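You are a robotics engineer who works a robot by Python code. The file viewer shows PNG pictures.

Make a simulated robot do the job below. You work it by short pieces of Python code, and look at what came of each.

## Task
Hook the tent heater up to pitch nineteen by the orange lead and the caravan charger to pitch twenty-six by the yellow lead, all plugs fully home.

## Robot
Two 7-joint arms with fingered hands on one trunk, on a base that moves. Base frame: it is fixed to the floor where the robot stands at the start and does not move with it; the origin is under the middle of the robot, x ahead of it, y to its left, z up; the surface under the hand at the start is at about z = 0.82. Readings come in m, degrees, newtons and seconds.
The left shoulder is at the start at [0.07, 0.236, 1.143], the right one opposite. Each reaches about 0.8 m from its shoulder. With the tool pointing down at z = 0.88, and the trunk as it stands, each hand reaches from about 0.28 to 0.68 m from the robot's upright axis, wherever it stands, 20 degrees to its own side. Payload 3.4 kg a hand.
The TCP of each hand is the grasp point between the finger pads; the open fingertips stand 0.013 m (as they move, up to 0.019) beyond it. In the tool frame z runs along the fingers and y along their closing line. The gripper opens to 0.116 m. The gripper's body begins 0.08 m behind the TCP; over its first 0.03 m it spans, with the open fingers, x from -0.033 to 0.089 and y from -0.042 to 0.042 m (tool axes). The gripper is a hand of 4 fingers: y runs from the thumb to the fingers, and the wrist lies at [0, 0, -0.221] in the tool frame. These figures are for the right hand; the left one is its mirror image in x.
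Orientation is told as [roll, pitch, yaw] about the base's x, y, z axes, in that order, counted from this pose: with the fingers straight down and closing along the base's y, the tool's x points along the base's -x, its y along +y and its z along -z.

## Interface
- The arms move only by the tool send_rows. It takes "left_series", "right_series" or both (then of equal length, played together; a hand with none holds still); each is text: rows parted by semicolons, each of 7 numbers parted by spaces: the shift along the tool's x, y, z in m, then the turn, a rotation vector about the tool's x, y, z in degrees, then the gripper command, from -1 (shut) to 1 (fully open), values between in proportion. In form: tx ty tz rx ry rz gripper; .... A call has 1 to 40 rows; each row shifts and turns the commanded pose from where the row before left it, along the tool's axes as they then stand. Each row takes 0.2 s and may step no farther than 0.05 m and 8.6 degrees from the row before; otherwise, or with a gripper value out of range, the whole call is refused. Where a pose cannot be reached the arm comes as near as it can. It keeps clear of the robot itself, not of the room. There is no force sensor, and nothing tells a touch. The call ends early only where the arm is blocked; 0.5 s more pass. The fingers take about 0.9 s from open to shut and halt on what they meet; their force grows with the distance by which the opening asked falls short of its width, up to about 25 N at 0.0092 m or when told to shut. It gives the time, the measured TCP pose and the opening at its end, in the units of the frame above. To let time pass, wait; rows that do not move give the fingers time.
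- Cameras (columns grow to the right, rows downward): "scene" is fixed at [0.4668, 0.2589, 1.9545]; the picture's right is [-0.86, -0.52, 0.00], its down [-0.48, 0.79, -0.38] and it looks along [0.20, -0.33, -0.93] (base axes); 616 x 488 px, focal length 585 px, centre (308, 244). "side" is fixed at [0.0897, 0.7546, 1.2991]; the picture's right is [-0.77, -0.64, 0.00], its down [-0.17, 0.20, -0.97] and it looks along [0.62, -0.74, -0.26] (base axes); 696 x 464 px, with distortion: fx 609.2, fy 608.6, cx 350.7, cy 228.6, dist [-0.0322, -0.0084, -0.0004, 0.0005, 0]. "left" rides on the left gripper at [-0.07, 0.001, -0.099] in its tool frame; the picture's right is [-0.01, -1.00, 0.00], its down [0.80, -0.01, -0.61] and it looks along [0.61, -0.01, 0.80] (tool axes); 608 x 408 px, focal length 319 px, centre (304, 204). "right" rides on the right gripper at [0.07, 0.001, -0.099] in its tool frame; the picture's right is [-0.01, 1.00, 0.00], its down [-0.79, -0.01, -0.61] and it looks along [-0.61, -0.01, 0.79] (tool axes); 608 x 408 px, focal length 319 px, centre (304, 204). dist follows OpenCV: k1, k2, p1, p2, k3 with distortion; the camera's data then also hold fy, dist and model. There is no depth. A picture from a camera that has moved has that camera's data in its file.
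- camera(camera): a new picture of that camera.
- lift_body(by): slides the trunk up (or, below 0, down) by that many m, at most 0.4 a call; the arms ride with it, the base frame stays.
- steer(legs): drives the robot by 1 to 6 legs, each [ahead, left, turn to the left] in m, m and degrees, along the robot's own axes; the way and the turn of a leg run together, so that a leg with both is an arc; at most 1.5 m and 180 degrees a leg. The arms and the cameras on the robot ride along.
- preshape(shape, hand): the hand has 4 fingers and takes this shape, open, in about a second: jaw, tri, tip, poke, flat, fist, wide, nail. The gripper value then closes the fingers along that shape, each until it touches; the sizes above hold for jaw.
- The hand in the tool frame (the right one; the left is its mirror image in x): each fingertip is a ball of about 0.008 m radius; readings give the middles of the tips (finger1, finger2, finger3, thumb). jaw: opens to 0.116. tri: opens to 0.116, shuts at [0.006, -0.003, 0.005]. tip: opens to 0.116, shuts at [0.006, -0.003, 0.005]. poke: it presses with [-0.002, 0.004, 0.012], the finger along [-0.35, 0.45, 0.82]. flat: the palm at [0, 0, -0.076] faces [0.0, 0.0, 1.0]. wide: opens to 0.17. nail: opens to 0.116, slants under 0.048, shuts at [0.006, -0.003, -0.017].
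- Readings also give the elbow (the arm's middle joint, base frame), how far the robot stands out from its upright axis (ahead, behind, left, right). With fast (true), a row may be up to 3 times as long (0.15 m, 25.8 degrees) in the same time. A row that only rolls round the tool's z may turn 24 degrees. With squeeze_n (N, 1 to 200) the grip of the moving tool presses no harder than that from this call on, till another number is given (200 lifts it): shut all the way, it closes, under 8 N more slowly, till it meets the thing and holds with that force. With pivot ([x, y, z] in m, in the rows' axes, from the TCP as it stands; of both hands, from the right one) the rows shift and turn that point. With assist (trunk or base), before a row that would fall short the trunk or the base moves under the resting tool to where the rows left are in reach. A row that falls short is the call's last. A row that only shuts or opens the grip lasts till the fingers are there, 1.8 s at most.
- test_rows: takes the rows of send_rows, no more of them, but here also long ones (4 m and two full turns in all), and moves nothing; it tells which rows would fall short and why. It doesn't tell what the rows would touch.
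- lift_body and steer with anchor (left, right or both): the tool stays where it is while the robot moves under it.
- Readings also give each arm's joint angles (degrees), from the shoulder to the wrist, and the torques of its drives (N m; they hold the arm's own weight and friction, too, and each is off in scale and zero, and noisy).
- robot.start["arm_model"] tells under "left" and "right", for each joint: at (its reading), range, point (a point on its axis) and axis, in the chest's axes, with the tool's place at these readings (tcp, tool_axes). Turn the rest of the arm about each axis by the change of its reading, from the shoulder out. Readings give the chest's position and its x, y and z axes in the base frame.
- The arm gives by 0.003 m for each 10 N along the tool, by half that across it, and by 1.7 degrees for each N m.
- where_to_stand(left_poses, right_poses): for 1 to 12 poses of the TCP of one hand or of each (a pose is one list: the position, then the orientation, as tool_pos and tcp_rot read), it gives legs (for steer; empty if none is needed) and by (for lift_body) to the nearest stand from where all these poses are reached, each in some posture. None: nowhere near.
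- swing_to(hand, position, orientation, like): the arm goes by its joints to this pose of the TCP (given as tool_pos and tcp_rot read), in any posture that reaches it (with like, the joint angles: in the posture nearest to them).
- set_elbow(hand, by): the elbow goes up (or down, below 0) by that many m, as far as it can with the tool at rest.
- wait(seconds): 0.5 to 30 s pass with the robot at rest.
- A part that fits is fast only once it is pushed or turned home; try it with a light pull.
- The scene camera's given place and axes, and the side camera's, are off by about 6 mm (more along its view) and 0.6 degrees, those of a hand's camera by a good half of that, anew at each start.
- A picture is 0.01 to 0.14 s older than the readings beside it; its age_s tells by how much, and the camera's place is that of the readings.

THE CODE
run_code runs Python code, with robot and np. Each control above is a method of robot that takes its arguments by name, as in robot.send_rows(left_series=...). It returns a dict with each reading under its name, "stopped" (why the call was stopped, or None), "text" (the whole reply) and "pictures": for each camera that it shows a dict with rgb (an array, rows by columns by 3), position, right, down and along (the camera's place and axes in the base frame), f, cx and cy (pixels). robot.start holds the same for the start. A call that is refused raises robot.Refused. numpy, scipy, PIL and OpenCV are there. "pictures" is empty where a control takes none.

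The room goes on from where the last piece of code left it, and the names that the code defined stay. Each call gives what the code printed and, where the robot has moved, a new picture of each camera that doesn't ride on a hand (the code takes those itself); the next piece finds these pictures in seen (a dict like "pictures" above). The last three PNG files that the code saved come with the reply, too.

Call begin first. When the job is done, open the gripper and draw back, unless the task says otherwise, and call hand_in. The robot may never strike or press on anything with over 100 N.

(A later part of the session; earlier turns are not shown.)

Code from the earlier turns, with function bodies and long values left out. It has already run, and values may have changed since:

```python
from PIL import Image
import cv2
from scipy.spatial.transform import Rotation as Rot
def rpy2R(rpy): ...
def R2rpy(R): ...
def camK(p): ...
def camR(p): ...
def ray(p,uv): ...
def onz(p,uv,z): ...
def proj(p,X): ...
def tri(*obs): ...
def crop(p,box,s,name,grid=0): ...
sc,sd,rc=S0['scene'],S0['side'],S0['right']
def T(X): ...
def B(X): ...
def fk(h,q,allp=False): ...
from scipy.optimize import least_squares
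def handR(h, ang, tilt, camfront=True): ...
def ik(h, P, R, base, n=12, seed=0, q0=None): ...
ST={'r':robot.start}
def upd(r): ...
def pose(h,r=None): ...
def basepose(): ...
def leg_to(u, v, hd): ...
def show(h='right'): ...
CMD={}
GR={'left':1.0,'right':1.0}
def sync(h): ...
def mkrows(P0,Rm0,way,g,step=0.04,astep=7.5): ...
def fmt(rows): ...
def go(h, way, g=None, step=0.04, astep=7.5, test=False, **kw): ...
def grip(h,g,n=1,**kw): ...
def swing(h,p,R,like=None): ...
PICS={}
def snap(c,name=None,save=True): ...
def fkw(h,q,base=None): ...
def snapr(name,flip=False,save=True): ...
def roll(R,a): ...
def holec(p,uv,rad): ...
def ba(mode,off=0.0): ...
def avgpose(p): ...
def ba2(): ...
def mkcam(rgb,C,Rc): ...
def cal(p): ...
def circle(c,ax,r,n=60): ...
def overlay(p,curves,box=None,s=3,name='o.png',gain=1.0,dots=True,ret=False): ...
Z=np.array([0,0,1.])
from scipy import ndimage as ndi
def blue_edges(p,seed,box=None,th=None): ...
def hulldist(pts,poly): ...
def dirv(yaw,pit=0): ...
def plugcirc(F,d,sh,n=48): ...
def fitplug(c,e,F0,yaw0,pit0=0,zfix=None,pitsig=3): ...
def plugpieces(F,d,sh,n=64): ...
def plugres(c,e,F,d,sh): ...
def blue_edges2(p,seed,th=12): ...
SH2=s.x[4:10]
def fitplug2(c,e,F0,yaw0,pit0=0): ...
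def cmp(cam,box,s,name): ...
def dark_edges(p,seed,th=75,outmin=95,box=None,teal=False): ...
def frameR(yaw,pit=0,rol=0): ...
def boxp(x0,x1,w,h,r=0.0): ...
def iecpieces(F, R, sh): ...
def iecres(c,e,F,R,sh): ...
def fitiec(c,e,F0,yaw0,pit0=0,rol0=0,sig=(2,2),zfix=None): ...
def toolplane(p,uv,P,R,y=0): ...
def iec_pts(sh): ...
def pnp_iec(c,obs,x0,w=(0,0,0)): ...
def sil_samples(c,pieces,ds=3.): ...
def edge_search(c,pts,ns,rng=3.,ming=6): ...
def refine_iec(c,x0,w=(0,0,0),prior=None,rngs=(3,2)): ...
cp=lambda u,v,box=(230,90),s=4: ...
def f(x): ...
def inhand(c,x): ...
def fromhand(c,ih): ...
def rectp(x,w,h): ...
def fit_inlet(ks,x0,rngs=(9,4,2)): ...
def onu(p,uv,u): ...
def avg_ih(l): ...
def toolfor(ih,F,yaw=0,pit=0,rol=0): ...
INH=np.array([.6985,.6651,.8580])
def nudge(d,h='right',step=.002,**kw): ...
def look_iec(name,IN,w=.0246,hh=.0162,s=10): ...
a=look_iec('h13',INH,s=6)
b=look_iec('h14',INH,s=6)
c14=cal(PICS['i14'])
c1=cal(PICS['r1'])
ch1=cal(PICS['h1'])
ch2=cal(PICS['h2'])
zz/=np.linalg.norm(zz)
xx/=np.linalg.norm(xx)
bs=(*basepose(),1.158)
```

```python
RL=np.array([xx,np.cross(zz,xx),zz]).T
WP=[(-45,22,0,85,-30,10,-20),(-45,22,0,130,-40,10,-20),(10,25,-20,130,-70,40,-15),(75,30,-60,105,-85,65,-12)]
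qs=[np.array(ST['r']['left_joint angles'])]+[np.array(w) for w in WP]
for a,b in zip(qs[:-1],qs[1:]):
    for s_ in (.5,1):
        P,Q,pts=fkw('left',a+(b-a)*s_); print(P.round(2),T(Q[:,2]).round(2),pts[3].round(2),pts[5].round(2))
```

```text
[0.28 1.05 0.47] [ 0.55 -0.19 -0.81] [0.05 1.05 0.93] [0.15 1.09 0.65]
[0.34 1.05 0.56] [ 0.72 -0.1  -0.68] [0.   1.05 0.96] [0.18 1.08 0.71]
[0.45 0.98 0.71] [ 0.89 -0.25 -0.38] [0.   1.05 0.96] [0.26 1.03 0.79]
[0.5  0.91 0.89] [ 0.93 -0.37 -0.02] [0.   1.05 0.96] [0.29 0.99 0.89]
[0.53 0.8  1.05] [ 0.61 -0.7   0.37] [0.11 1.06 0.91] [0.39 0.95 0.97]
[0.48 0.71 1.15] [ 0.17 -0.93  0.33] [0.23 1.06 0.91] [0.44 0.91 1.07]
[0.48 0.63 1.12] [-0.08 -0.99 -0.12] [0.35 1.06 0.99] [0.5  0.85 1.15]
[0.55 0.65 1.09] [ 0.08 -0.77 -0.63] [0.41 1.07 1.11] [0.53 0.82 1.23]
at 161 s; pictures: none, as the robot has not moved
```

```python
WP=[(-45,18,5,85,-30,0,-20),(-45,15,10,130,-40,0,-20),(10,12,5,125,-70,10,-15),(65,15,-30,95,-85,35,-12),(95,20,-72,72,-85,50,-12)]
qs=[np.array(ST['r']['left_joint angles'])]+[np.array(w) for w in WP]
for a,b in zip(qs[:-1],qs[1:]):
    for s_ in (.5,1):
        P,Q,pts=fkw('left',a+(b-a)*s_); print(P.round(2),T(Q[:,2]).round(2),pts[3].round(2),pts[5].round(2))
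```

```text
[0.27 1.06 0.46] [ 0.54 -0.09 -0.84] [0.05 1.04 0.93] [0.15 1.08 0.64]
[0.33 1.11 0.55] [ 0.66  0.11 -0.74] [-0.    1.04  0.95] [0.18 1.08 0.71]
[0.46 1.06 0.7 ] [ 0.9   0.04 -0.44] [-0.    1.03  0.95] [0.26 1.05 0.8 ]
[0.52 1.02 0.89] [ 1.   -0.03 -0.07] [-0.    1.03  0.95] [0.3  1.03 0.9 ]
[0.61 0.99 1.06] [ 0.92 -0.12  0.38] [0.11 1.02 0.9 ] [0.4  1.02 0.98]
[0.62 0.96 1.25] [ 0.67 -0.21  0.71] [0.24 1.01 0.9 ] [0.47 1.01 1.1 ]
[0.64 0.8  1.33] [ 0.43 -0.62  0.65] [0.35 1.01 0.96] [0.54 0.93 1.19]
[0.63 0.67 1.36] [ 0.29 -0.9   0.33] [0.42 1.01 1.07] [0.57 0.87 1.29]
[0.66 0.61 1.27] [ 0.32 -0.94 -0.11] [0.43 1.02 1.13] [0.59 0.82 1.29]
[0.73 0.65 1.19] [ 0.47 -0.74 -0.49] [0.43 1.02 1.19] [0.62 0.82 1.3 ]
at 161 s; pictures: none, as the robot has not moved
```

```python
Pr0=pose('right')[0]
for q in [(-45,18,5,85,-30,0,-20),(-40,15,10,130,-40,0,-20),(15,12,0,120,-70,10,-15),(70,22,-45,90,-85,25,-12),(95,22,-76,68,-85,48,-12)]:
    P,Q,pts=fkw('left',q); swing('left',P,Q,like=q); print('   right moved',((pose('right')[0]-Pr0)*1000).round(1))
    if ST['r'].get('stopped'): break
p=snap('left','l1')
```

```text
left T [0.3267 1.1071 0.5479] z [ 0.659  0.113 -0.743] x [0.66  0.386 0.644] open 0.1158 q [-45.5, 18.0, 4.8, 85.6, -33.9, -0.3, -16.1] elbow [-0.001  1.043  0.957] base [0.097 0.716 0.5  ] chest z 1.1578 t 163.7
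   right moved [-0.1 -0.1  0.1]
left T [0.541  1.0202 0.9206] z [ 0.999 -0.028  0.017] x [-0.011  0.213  0.977] open 0.1158 q [-40.7, 14.4, 9.8, 130.9, -38.2, 0.0, -22.3] elbow [0.013 1.025 0.939] base [0.097 0.716 0.5  ] chest z 1.1578 t 165.3
   right moved [ 0.  -0.1  0.1]
left T [0.6439 0.9282 1.2542] z [ 0.666 -0.268  0.696] x [-0.736 -0.09   0.67 ] open 0.1158 q [28.1, 54.9, -29.9, 121.3, -84.9, -32.2, 26.7] elbow [0.266 1.17  1.019] base [0.097 0.716 0.5  ] chest z 1.1577 t 167.7
   right moved [ 0.  -0.1  0.2]
left T [0.684  0.659  1.3011] z [ 0.427 -0.879  0.214] x [-0.901 -0.392  0.189] open 0.1158 q [80.2, 29.4, -60.0, 91.7, -71.4, 14.1, -14.0] elbow [0.415 1.069 1.13 ] base [0.097 0.716 0.5  ] chest z 1.1577 t 170.2
   right moved [ 0.  -0.4  0.2]
left T [0.7649 0.6946 1.1606] z [ 0.53  -0.674 -0.515] x [-0.808 -0.585 -0.066] open 0.1159 q [95.0, 22.8, -75.8, 70.4, -85.9, 47.9, -10.2] elbow [0.429 1.036 1.189] base [0.097 0.716 0.5  ] chest z 1.1581 t 171.5
   right moved [ 0.  -0.4  0.2]
at 172 s; pictures: scene, side, l1.png
```

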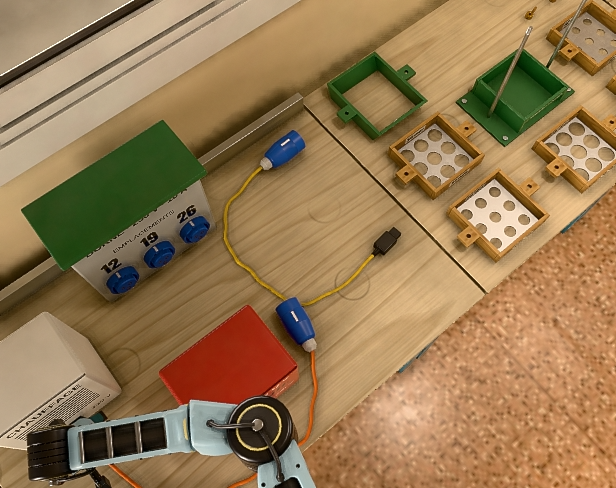

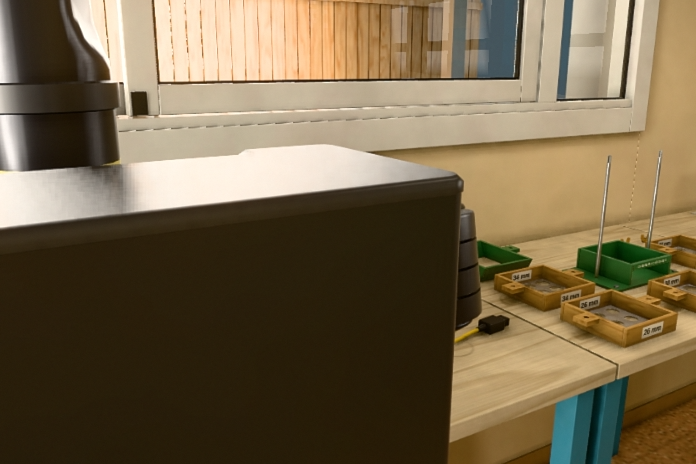

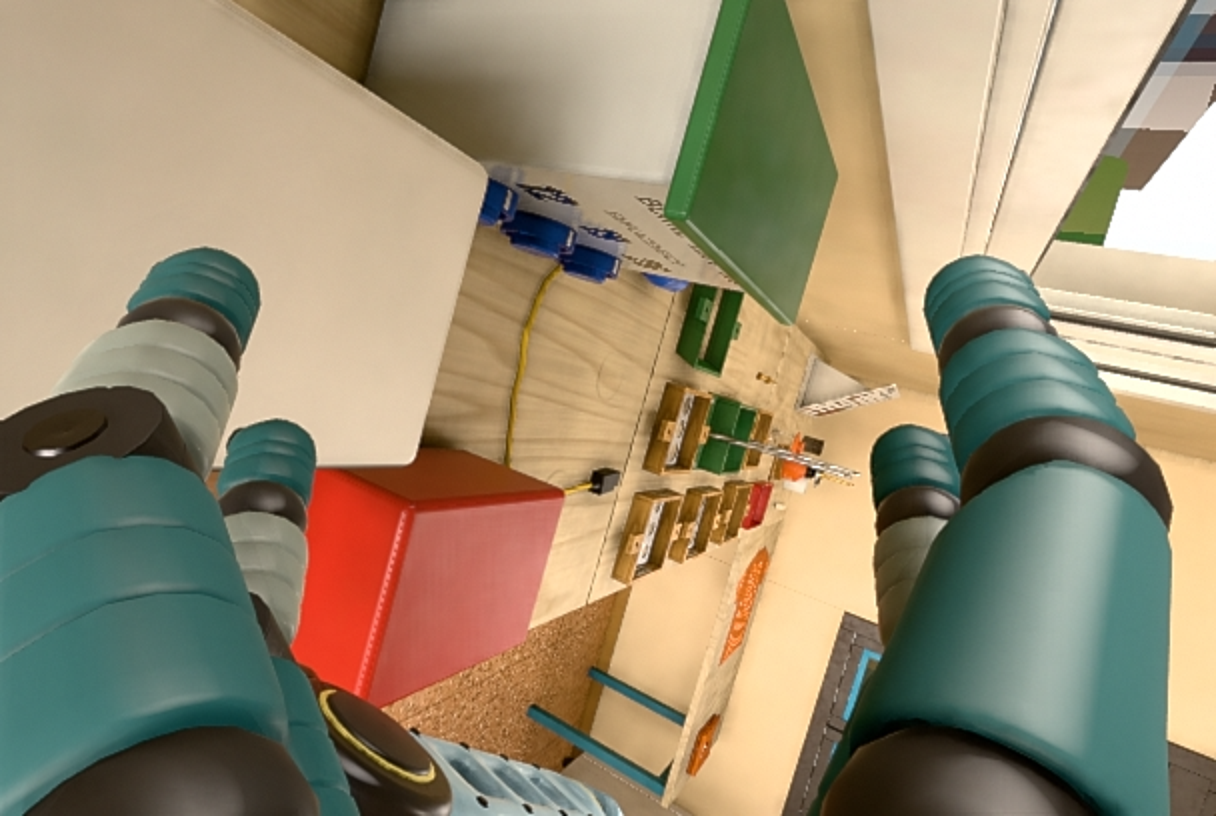

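```python
def jac(h):
    r=ST['r']; q=np.array(r[h+'_joint angles']); P,Q,pts,ax=fk(h,q,True)
    Rc=Rot.from_euler('z',r['robot x, y, heading'][2],degrees=True).as_matrix()
    return T(np.cross(ax,P-pts)@Rc.T)
def force(h,t0):
    # force that the hand exerts (table frame), from the change of the torques
    dt=np.array(ST['r'][h+'_joint torques'])-t0; W=np.array([1,1,1,1,3,3,3.])
    return np.linalg.lstsq(jac(h)*W[:,None],dt*W,rcond=None)[0].round(1)
grip('left',-1,1)
way=[([.78,.66,1.07],RL)]
print(go('left',way,test=True)); go('left',way,step=.02); show('left')
go('left',[([.78,.66,1.05],RL)],step=.005)
tl0=np.array(ST['r']['left_joint torques'])
for i in range(9):
    nudge([0,0,-3],h='left'); F=force('left',tl0); print(T(CMD['left'][0])[2].round(4),F,ST['r']['left_fingertips'])
    if F[2]<-8: break
p=snap('left','l2')
```

```text
opening 0.0 [[-0.019, 0.0076, 0.0051], [0.0189, 0.0064, 0.0034], [0.0199, -0.0053, 0.0038], [-0.0193, -0.0042, 0.0033]]
every row is in reach
left fingertips at the last pose, as now bent (base frame): [[0.977, 0.361, 1.06], [0.942, 0.348, 1.062], [0.944, 0.341, 1.07], [0.98, 0.355, 1.069]]
err mm [ 0.3  1.  -1.1] deg [0.05 0.04 0.09]
left T [0.7803 0.661  1.0689] z [ 0.48  -0.578 -0.66 ] x [-0.769 -0.639 -0.   ] open 0.0 q [92.0, 11.2, -81.5, 57.3, -88.4, 50.0, -6.3] elbow [0.436 0.985 1.172] base [0.097 0.716 0.5  ] chest z 1.1581 t 177.9
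err mm [ 1.5 -1.1 -0.7] deg [0.05 0.04 0.09]
err mm [ 0.4  0.  -1.4] deg [0.05 0.04 0.09]
1.047 [-0.5  0.8  0.1] [[-0.019, 0.0076, 0.0051], [0.0186, 0.0055, 0.0038], [0.0193, -0.0037, 0.003], [-0.0189, -0.003, 0.0038]]
err mm [ 1.1  0.6 -0.9] deg [-0.03 -0.03  0.09]
1.044 [-0.7  1.   0.3] [[-0.019, 0.0076, 0.0051], [0.0186, 0.0055, 0.0038], [0.0193, -0.0037, 0.003], [-0.0189, -0.003, 0.0038]]
err mm [ 1.7  0.7 -0.6] deg [-0.03 -0.03  0.09]
1.041 [-0.4  0.5 -0. ] [[-0.019, 0.0076, 0.0051], [0.0186, 0.0055, 0.0038], [0.0193, -0.0037, 0.003], [-0.0189, -0.003, 0.0038]]
err mm [ 2.2 -0.1 -1.1] deg [-0.03 -0.03  0.09]
1.038 [-0.8  1.   0.5] [[-0.019, 0.0076, 0.0051], [0.0186, 0.0055, 0.0038], [0.0193, -0.0037, 0.003], [-0.0189, -0.003, 0.0038]]
err mm [ 1.1 -1.   0.8] deg [ 0.03 -0.1   0.09]
1.035 [-2.3  0.8 -2.4] [[-0.0184, 0.0063, 0.0045], [0.0186, 0.0055, 0.0038], [0.0193, -0.0037, 0.003], [-0.0187, -0.0035, 0.0035]]
err mm [ 1.4 -0.5  2.9] deg [ 0.01 -0.38  0.19]
1.032 [-2.8  1.8 -6.4] [[-0.0187, 0.0065, 0.0041], [0.0186, 0.0055, 0.0038], [0.0193, -0.0037, 0.003], [-0.0187, -0.0035, 0.0035]]
err mm [ 1.3 -0.4  5.5] deg [ 0.01 -0.38  0.19]
1.029 [  0.7  -0.6 -11.8] [[-0.0185, 0.0046, 0.0036], [0.0186, 0.0055, 0.0038], [0.0193, -0.0037, 0.003], [-0.0187, -0.0039, 0.0039]]
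at 184 s; pictures: scene, side, l2.png
```

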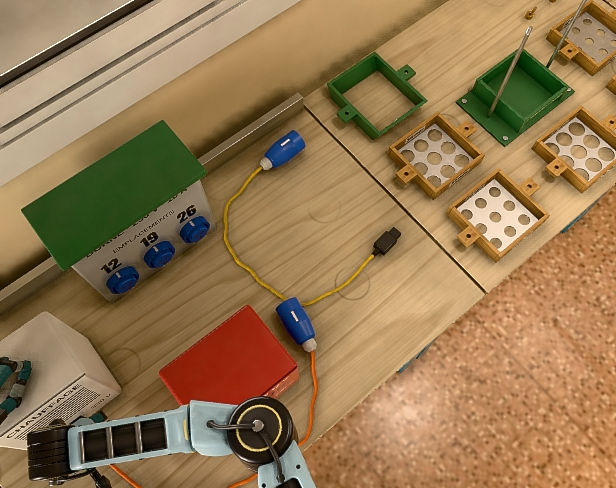

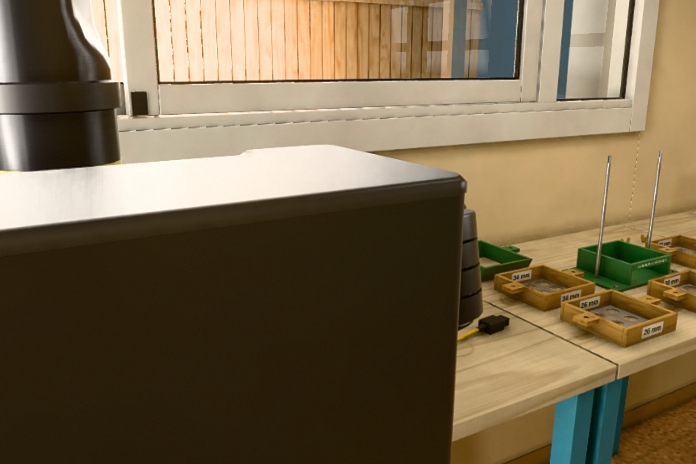

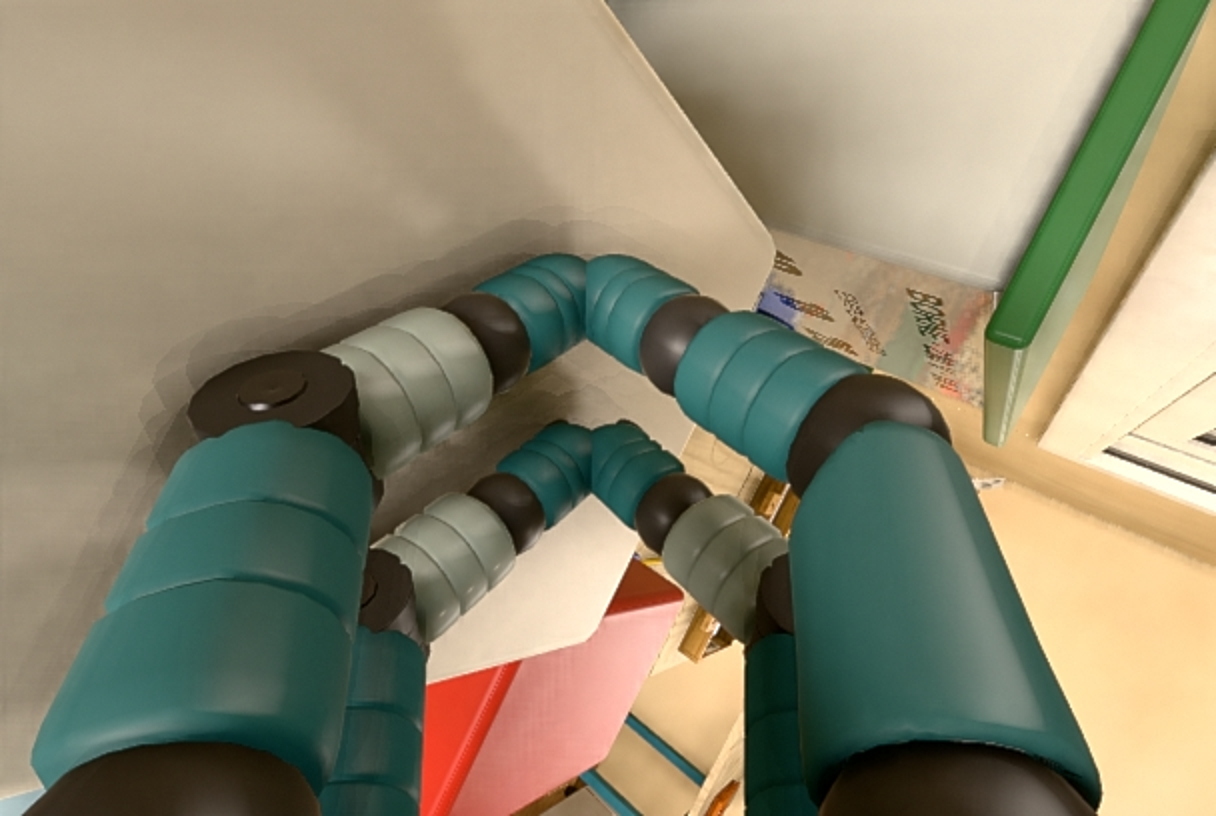

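```python
nudge([0,0,-6],h='left'); print(force('left',tl0))
tr0=np.array([14.29,-0.62,6.44,0.71,-0.1,-0.06,0.03])
def rows_(p):
    a=p['rgb'].astype(float).mean(2)[:,285:325].mean(1)
    seg=a[298:325]; w=np.clip(np.median(a[285:300])*.6-seg,0,None); line=298+(w*np.arange(len(seg))).sum()/w.sum()
    g=np.gradient(a); rear=195+np.argmax(np.abs(g[195:215]))
    return round(line,2)
print('ref',[(k,rows_(PICS[k])) for k in ['h13','h14']])
ims=[]
for i in range(6):
    nudge([2,0,0]); snapr('h15_%d'%i,save=False); p=PICS['h15_%d'%i]; F=force('right',tr0)
    print(i,'F',F,'left',force('left',tl0),'line',rows_(p),'tcp',T(avgpose(p)[0]))
    ims.append(overlay(cal(p),[],(255,160,355,320),3,gain=1.7,ret=True))
    if F[0]>22: break
Image.fromarray(np.hstack(ims)).save('o.png')
```

```text
err mm [-1.  -0.8 11.1] deg [ 0.01 -0.38  0.19]
[ -1.1   2.2 -20.4]
ref [('h13', np.float64(314.26)), ('h14', np.float64(314.47))]
err mm [-3.6 -1.   0.2] deg [0.13 0.13 0.35]
0 F [ 6.1 -1.   2. ] left [ -2.1   1.8 -20.3] line 313.39 tcp [0.6491 0.6619 0.8674]
err mm [-4.7  0.9  1.3] deg [0.02 0.43 0.23]
1 F [10.7  0.2  1.3] left [ -3.7   1.7 -19.9] line 312.4 tcp [0.65   0.6624 0.8683]
err mm [-6.3  0.9  1.7] deg [0.02 0.53 0.23]
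2 F [14.8  0.3 -0.6] left [ -4.3   1.8 -19.6] line 311.37 tcp [0.6504 0.6632 0.8687]
err mm [-4.  -1.2  1.6] deg [0.02 0.53 0.23]
3 F [13.7 -1.   1.8] left [ -5.1   2.9 -19.7] line 308.78 tcp [0.6543 0.6621 0.8693]
err mm [-4.8 -0.5  0.7] deg [0.02 0.53 0.13]
4 F [15.  -0.4 -0.3] left [ -5.8   0.6 -20.2] line 309.21 tcp [0.6558 0.6622 0.8685]
err mm [-6.6 -0.5  0.3] deg [0.02 0.53 0.23]
5 F [19.3  0.5 -0. ] left [ -8.    1.3 -19.3] line 308.61 tcp [0.656  0.6622 0.8682]
at 189 s; pictures: scene, side, o.png
```

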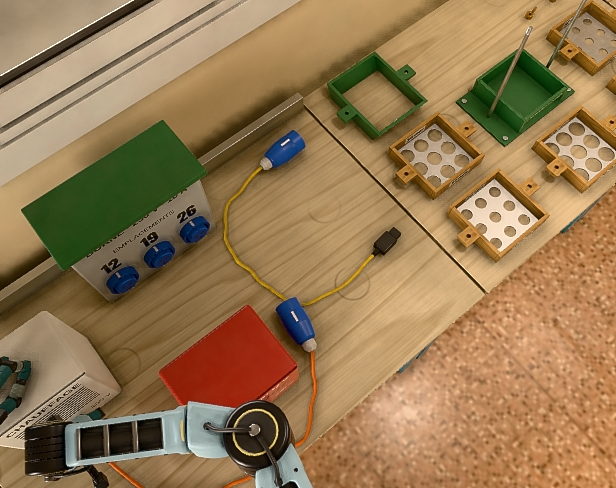

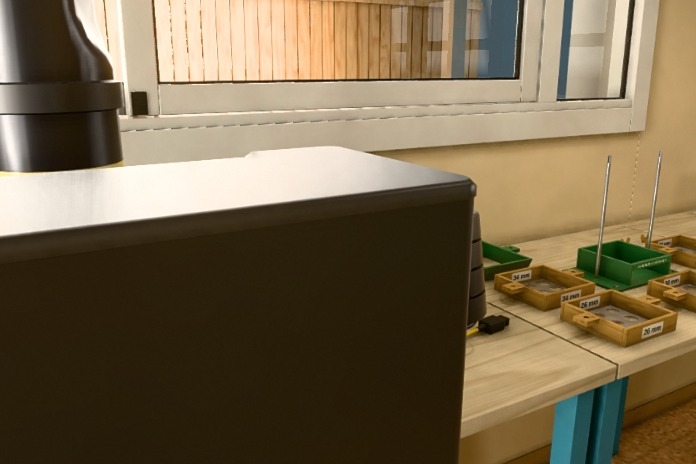

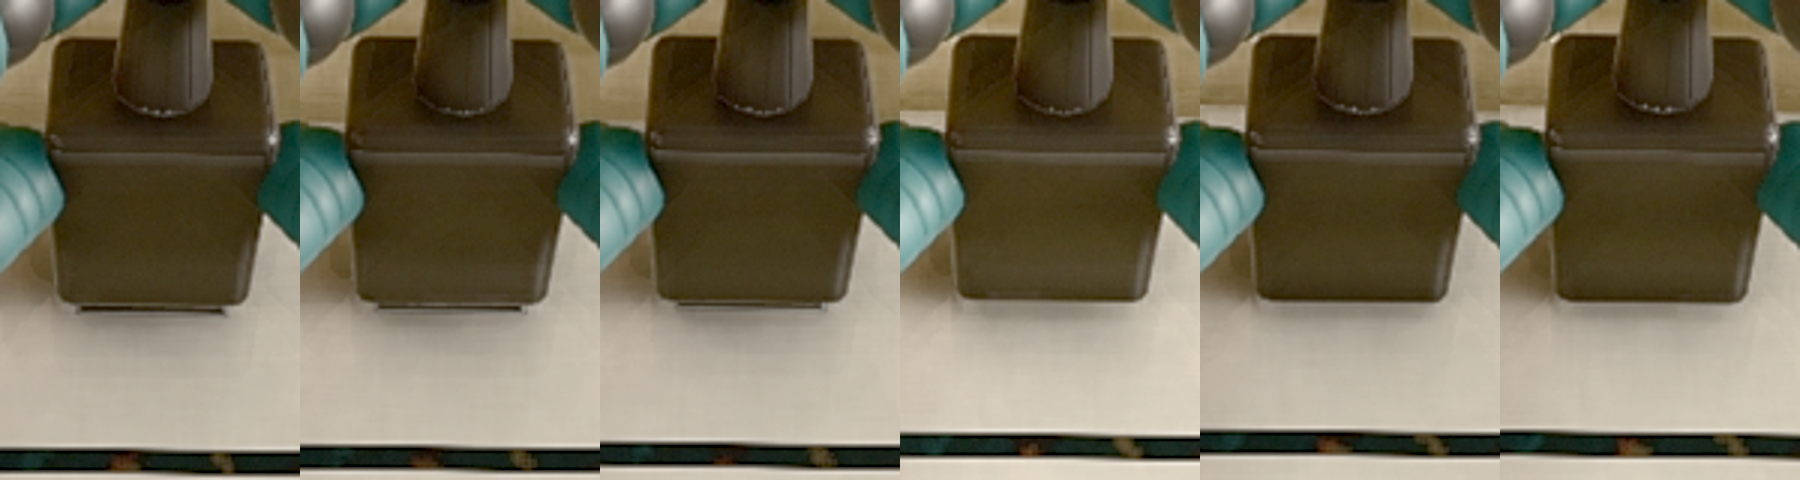

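```python
ims=[]
for i,d in enumerate([2,-5,-3,-2,-1.5]):
    nudge([d,0,0]); snapr('h16_%d'%i,save=False); p=PICS['h16_%d'%i]; F=force('right',tr0)
    print(i,'F',F,'left',force('left',tl0),'line',rows_(p),'tcp',T(avgpose(p)[0]))
    ims.append(overlay(cal(p),[],(255,160,355,320),3,gain=1.7,ret=True))
    if F[0]<-4: break
Image.fromarray(np.hstack(ims)).save('o.png')
```

```text
err mm [-6.9 -1.2 -0.4] deg [0.02 0.43 0.23]
0 F [17.8  0.1  0.8] left [ -6.5   1.3 -19.4] line 308.45 tcp [0.6574 0.6617 0.8671]
err mm [-2.2 -1.4 -0.3] deg [0.03 0.33 0.23]
1 F [ 7.5 -1.5  2.6] left [ -2.8   1.4 -20.2] line 308.55 tcp [0.6575 0.6608 0.8675]
err mm [ 1.6 -2.2 -1.3] deg [0.03 0.23 0.23]
2 F [ 1.4 -1.   0.5] left [ -1.7   1.  -20.1] line 308.43 tcp [0.6578 0.6609 0.8666]
err mm [ 3.4 -2.5 -1.6] deg [ 0.04 -0.07  0.33]
3 F [-3.1 -3.2 -1.6] left [ -1.1   2.4 -20.2] line 308.95 tcp [0.6569 0.6605 0.8668]
err mm [ 4.6 -2.4 -1.5] deg [ 0.04 -0.07  0.33]
4 F [-8.4 -2.3  0.5] left [  1.4   1.  -21.5] line 308.98 tcp [0.6566 0.6606 0.8669]
at 192 s; pictures: scene, side, o.png
```

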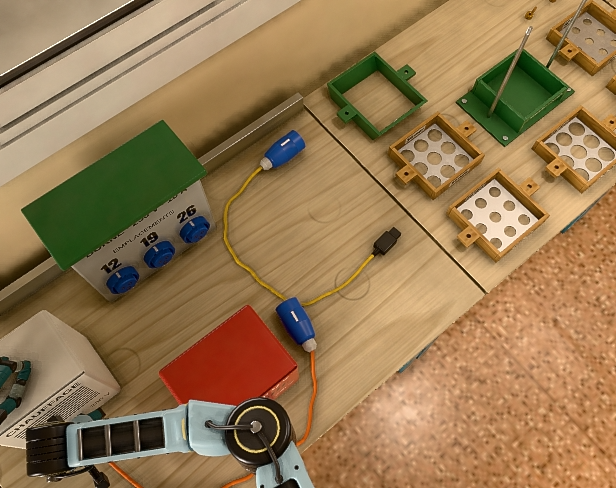

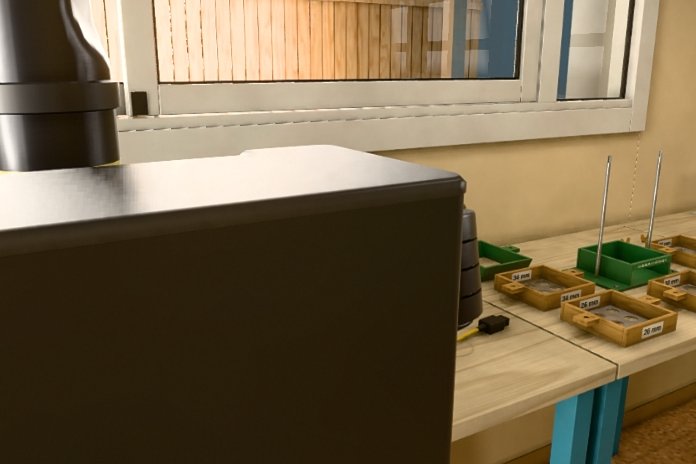

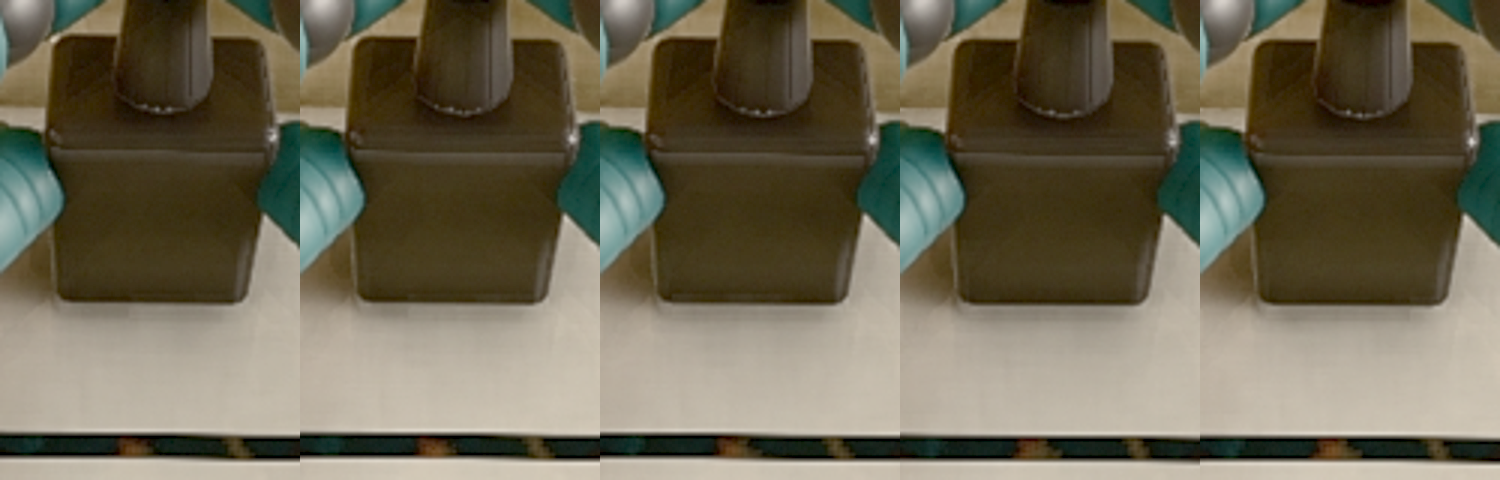

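```python
nudge([9,-1.5,0]); print(force('right',tr0))
nudge([-4.5,0,0]); print(force('right',tr0))
rows=[[0]*6+[g] for g in np.linspace(-.6,0,5)]
r=upd(robot.send_rows(right_series=fmt(rows))); GR['right']=0; print(r['right_fingertips'])
nudge([0,0,14],h='left',step=.005); nudge([-40,60,70],h='left',step=.02)
nudge([-10,0,40],step=.01); snapr('h17'); nudge([-40,0,60],step=.02); show()
```

```text
err mm [-5.8  0.3  0.5] deg [0.12 0.33 0.55]
[16.4 -4.1  0.7]
err mm [-1.7  0.1  0.7] deg [0.13 0.23 0.45]
[ 2.2 -4.1  3. ]
[[0.0193, 0.0366, 0.0044], [-0.0192, 0.0361, 0.0055], [-0.019, -0.0356, 0.0045], [0.0178, -0.0363, 0.0045]]
err mm [ 2.8  2.  -1.8] deg [ 0.11 -0.04  0.09]
err mm [0.2 1.6 0. ] deg [0.05 0.04 0.19]
err mm [ 1.1 -0.8 -0.6] deg [0.03 0.13 0.13]
err mm [ 1.3 -1.9 -1.4] deg [0.14 0.03 0.15]
right T [0.6086 0.6595 0.9667] z [ 0.173  0.008 -0.985] x [-0.984 -0.043 -0.174] open 0.0576 q [86.6, 26.6, -81.0, 95.0, -101.7, 93.5, 155.2] elbow [0.431 0.388 1.148] base [0.097 0.716 0.5  ] chest z 1.1577 t 204.2
at 204 s; pictures: scene, side, h17.png
```

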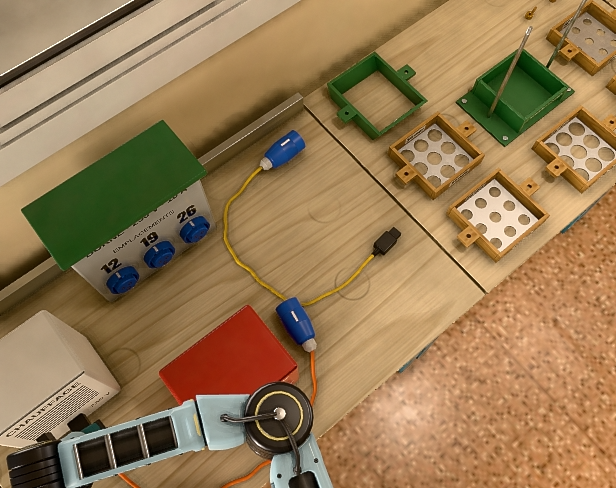

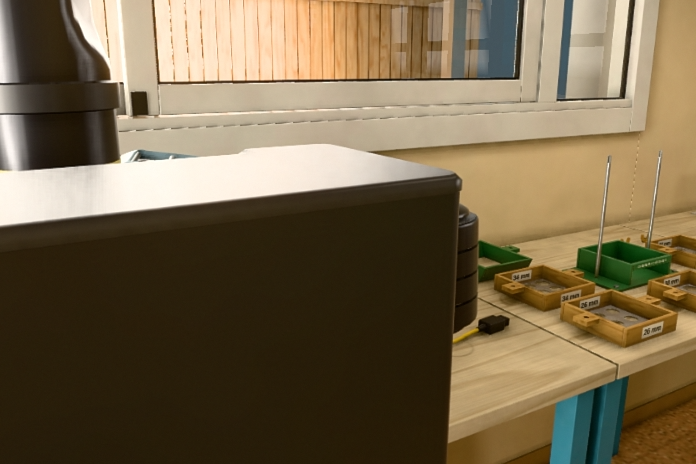

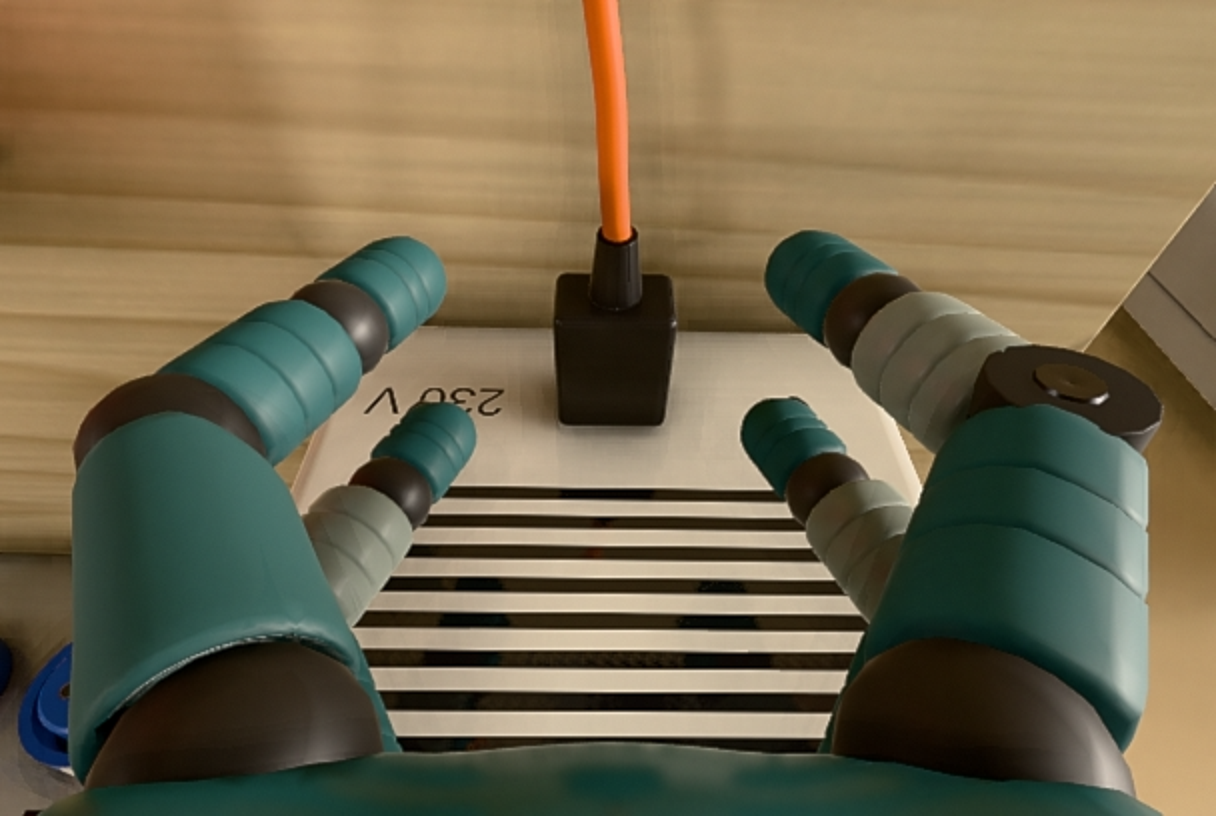

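```python
go('right',[([.58,.60,1.06],handR('right',10,11,False)),([.56,.40,1.08],handR('right',10,11,False))]); show()
way=[([.69,.85,1.10],RL),([.69,.85,.97],RL)]
go('left',way[:1]); grip('left',.6,1); go('left',way[1:],step=.02); show('left')
p=snap('left','l3',save=False); u,v=proj(p,B([.69,.663,.858])).astype(int); crop(p,(u-90,v-70,u+90,v+70),6,'a.png')
```

```text
err mm [ 2.2 -3.8 -0.5] deg [-0.08 -0.12  0.18]
right T [0.5622 0.3962 1.0795] z [ 0.19   0.032 -0.981] x [-0.966 -0.174 -0.193] open 0.0576 q [90.5, 71.1, -65.1, 108.7, -87.0, 104.1, 118.2] elbow [0.285 0.232 1.173] base [0.097 0.716 0.5  ] chest z 1.1586 t 207.3
err mm [-0.9  1.5 -0.7] deg [-0.02  0.12  0.09]
opening 0.0931 [[-0.0187, 0.055, 0.0048], [0.0188, 0.0544, 0.0053], [0.0194, -0.0536, 0.0046], [-0.0184, -0.054, 0.0049]]
err mm [-1.7  0.9  0.5] deg [-0.02  0.12  0.09]
left T [0.6883 0.8509 0.9705] z [ 0.479 -0.579 -0.66 ] x [-0.769 -0.639  0.002] open 0.0932 q [76.4, 55.4, -80.8, 99.7, -89.8, 40.9, -11.0] elbow [0.339 1.165 1.126] base [0.097 0.716 0.5  ] chest z 1.1627 t 212.5
at 212 s; pictures: scene, side, a.png
```

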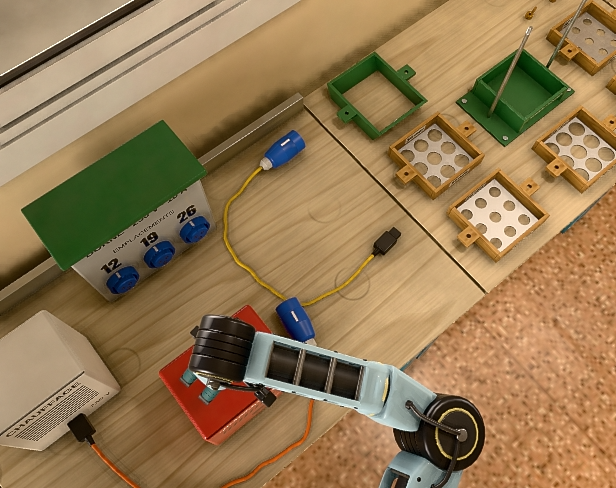

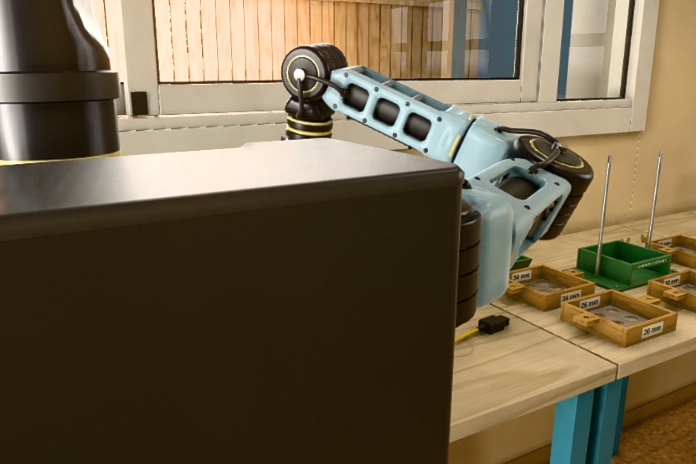

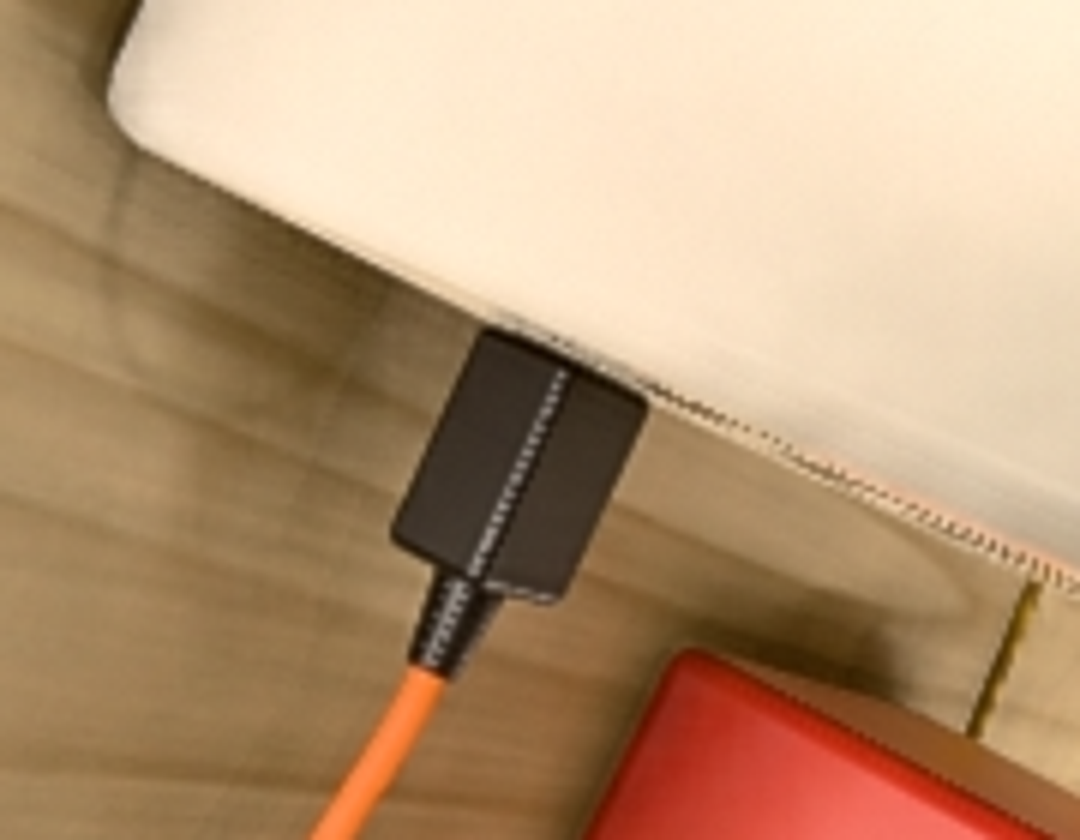

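```python
go('left',[([.66,.88,1.15],RL),([.50,.95,1.22],RL)]); show('left')
sync('right')
go('right',[([.55,.42,1.14],handR('right',0,11,False))]); show()
bs=(.12,.50,20,1.16)
q=np.array(ST['r']['right_joint angles'])
for p_,a in [([.575,.235,.85],-5),([.62,.40,1.15],-10),([.77,.3645,.894],0),([.82,.3645,.894],0)]:
    print(ik('right',B(p_),handR('right',a,12,False),bs,n=1,q0=q))
L=leg_to(.12,.50,20); r=upd(robot.steer(legs=L)); sync('right');sync('left');show();show('left')
```

```text
err mm [ 1.3  0.5 -0.5] deg [ 0.03 -0.1   0.19]
left T [0.5013 0.9505 1.2195] z [ 0.483 -0.577 -0.659] x [-0.768 -0.64  -0.002] open 0.0932 q [101.8, 86.9, -58.9, 122.4, -58.0, 76.0, -5.5] elbow [0.202 1.225 1.182] base [0.097 0.716 0.5  ] chest z 1.1598 t 215.0
err mm [-1.5  1.5  2.8] deg [ 0.  -0.1  0.1]
right T [0.5485 0.4215 1.1428] z [ 0.193  0.    -0.981] x [-0.981 -0.002 -0.193] open 0.0576 q [99.1, 64.6, -64.3, 106.8, -83.7, 113.1, 133.8] elbow [0.313 0.25  1.197] base [0.097 0.716 0.5  ] chest z 1.1634 t 216.0
[(12.0, array([  48.,  103.,  -72.,  132., -111.,   60.,  152.]), array([0.34, 0.04, 1.19]))]
[(4.0, array([ 136.,   57., -107.,  108.,  -72.,  102.,  168.]), array([0.45, 0.14, 1.28]))]
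[(33.0, array([  82.,   57.,  -87.,   84., -103.,   77.,  139.]), array([0.5 , 0.16, 1.14]))]
[(40.0, array([  84.,   48.,  -90.,   66., -100.,   75.,  130.]), array([0.52, 0.2 , 1.14]))]
right T [0.6432 0.3685 1.1415] z [ 0.18   0.063 -0.982] x [-0.927 -0.323 -0.191] open 0.0576 q [99.0, 64.6, -64.3, 106.8, -83.7, 113.1, 133.7] elbow [0.476 0.128 1.198] base [ 0.12   0.504 19.2  ] chest z 1.1627 t 218.9
left T [0.4263 0.8554 1.2208] z [ 0.643 -0.389 -0.66 ] x [-0.518 -0.855 -0.   ] open 0.0932 q [101.6, 87.2, -59.0, 122.7, -57.9, 75.8, -5.8] elbow [0.054 1.017 1.183] base [ 0.12   0.504 19.2  ] chest z 1.1627 t 218.9
at 219 s; pictures: scene, side
```

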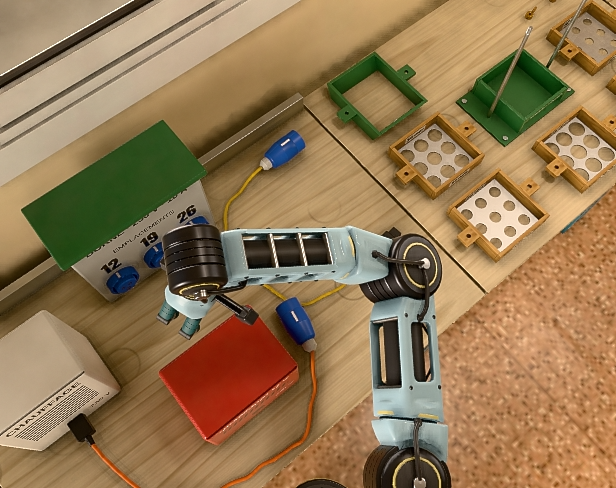

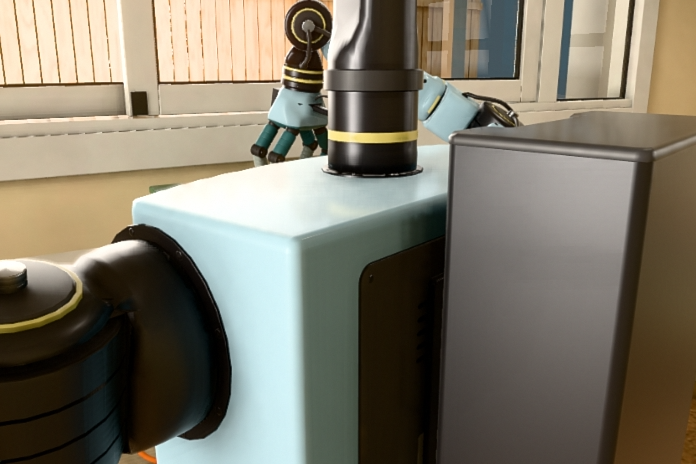

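```python
way=[([.58,.25,1.06],handR('right',5,8,False)),([.555,.215,.98],handR('right',0,5,False))]
print(go('right',way,test=True))
go('right',way,g=.6); show(); snapr('b1')
c=cal(PICS['b1']); u,v=proj(c,B([.60,.24,.86]))
e=blue_edges2(c,(u-8,v),5); x,er=fitplug2(c,e,[.635,.24,.848],-5,0); print(x,er)
```

```text
every row is in reach
right fingertips at the last pose, as now bent (base frame): [[0.592, 0.053, 0.973], [0.627, 0.04, 0.976], [0.602, -0.029, 0.976], [0.568, -0.016, 0.973]]
err mm [ 3.1  3.2 -1.1] deg [-0.  -0.2 -0.2]
right T [0.5581 0.2182 0.9789] z [ 0.091 -0.    -0.996] x [-0.996  0.003 -0.091] open 0.0934 q [87.1, 109.5, -79.7, 132.5, -87.7, 91.1, 132.9] elbow [0.296 0.032 1.171] base [ 0.12   0.504 19.2  ] chest z 1.1629 t 221.4
Traceback (most recent call last):
  File "code71", line 6, in <module>
    e=blue_edges2(c,(u-8,v),5); x,er=fitplug2(c,e,[.635,.24,.848],-5,0); print(x,er)
  File "code24", line 11, in blue_edges2
    a=p['rgb'].astype(float); e=blue_edges(p,seed,th=th)
                                ~~~~~~~~~~^^^^^^^^^^^^^^
  File "code18", line 7, in blue_edges
    lab,n=ndi.label(m); l=lab[int(seed[1]*4),int(seed[0]*4)]; assert l>0
                                                                     ^^^
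AssertionError
at 221 s; pictures: scene, side, b1.png
```

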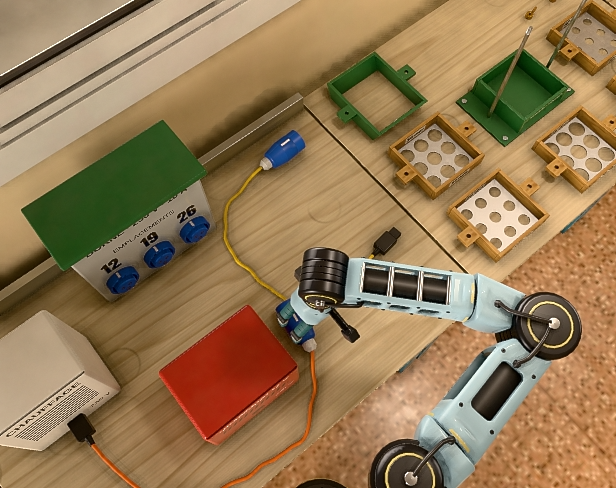

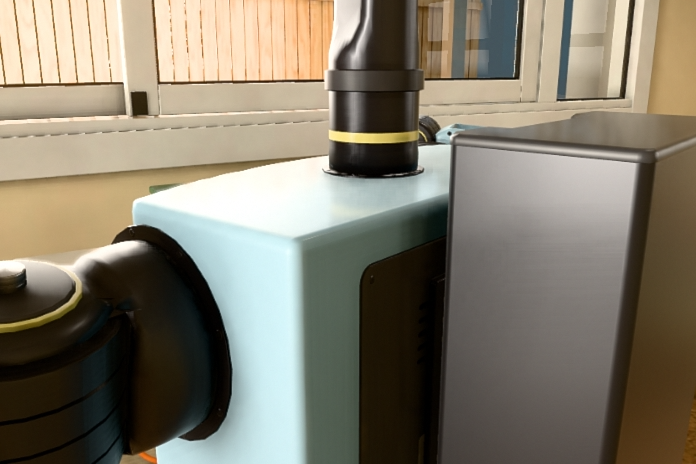

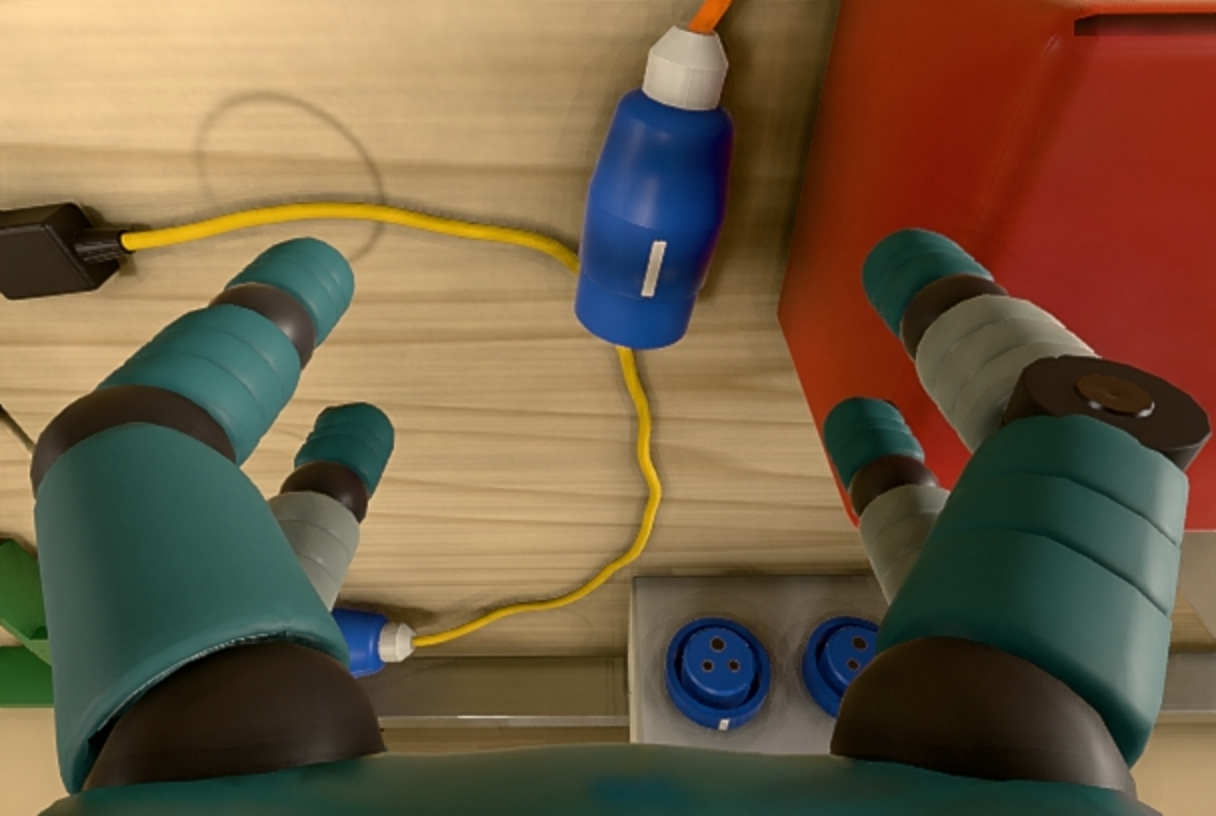

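```python
def plug_frame_mark(c,F,d,uvs):
    # roll of the mark (deg, + = toward the plug's left) from pixels on the mark's centre line
    l=np.cross(Z,d); l/=np.linalg.norm(l); up=np.cross(d,l); out=[]
    for uv in uvs:
        o,v=ray(c,uv); o=o-F; A=np.array([v@l,v@up]); b=np.array([o@l,o@up]); r=SH2[2]+.0008
        t=np.roots([A@A,2*A@b,b@b-r*r]).real.min(); X=o+t*v
        out.append((round(float(np.degrees(np.arctan2(X@l,X@up))),1),round(float(-X@d),4)))
    return out
def mark_ends(p,seed,box=14):
    a=p['rgb'].astype(float); f=np.minimum(a[...,0],a[...,1]); big=cv2.resize(f,None,fx=4,fy=4,interpolation=cv2.INTER_CUBIC)
    su,sv=int(seed[0]*4),int(seed[1]*4); w=big[sv-4*box:sv+4*box,su-4*box:su+4*box]; j=np.unravel_index(np.argmax(w),w.shape)
    th=(w.max()+np.median(w))/2; lab,n=ndi.label(big>th); m=lab==lab[sv-4*box+j[0],su-4*box+j[1]]
    P=np.argwhere(m)[:,::-1].astype(float); P=(P+.5)/4-.5; c0=P.mean(0); w_,vv=np.linalg.eigh(np.cov(P.T)); e=vv[:,1]; L=np.sqrt(3*w_[1])
    return [c0-e*L,c0+e*L]
def refine_plug(c,x0,rngs=(4,2),pw=0,zw=0):
    x=np.array(x0,float)
    for rng in rngs:
        e=edge_search(c,*sil_samples(c,plugpieces(B(x[:3]),dirv(x[3],x[4]),SH2)),rng)
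        s=least_squares(lambda x:np.r_[plugres(c,e,B(x[:3]),dirv(x[3],x[4]),SH2),pw*(x[4]-x0[4]),zw*1000*(x[2]-x0[2])],x,loss='cauchy',f_scale=.6,x_scale=[.001]*3+[1,1]); x=s.x
    return x,np.median(np.abs(s.fun))
e=blue_edges2(c,(325,90),5); x,er=fitplug2(c,e,[.625,.23,.848],-8,0); print(x,er)
x,er=refine_plug(c,x); print(x,er); xb=x
print(plug_frame_mark(c,B(x[:3]),dirv(x[3],x[4]),mark_ends(c,(327,134))))
print('charger foot',T(onz(c,(389,155),.8205)),T(onz(c,(419,3),.8205)))
overlay(c,plugpieces(B(x[:3]),dirv(x[3],x[4]),SH2),(250,0,430,200),5,'o.png',1.3)
# finger knuckle width from earlier pictures at 7 cm and 5 cm opening
for k,uv in [('g3',(592,208)),('g4',(570,205)),('g3',(25,240))]:
    cc=cal(PICS[k]); P,R=cc['tool']; o,v=ray(cc,uv); o=R.T@(o-P); v=R.T@v; print(k,o+v*(.019-o[0])/v[0])
```

```text
[ 0.6352  0.227   0.8422 -9.6516  1.4606] 0.21050443003932884
[ 0.6335  0.2271  0.844  -9.9434 -0.0747] 0.20900808565403395
[(0.5, 0.0489), (0.0, 0.0262)]
charger foot [0.6486 0.2973 0.8205] [0.5258 0.2966 0.8205]
g3 [ 0.019   0.074  -0.0356]
g4 [ 0.019   0.0692 -0.0343]
g3 [ 0.019  -0.0648 -0.046 ]
at 221 s; pictures: o.png
```

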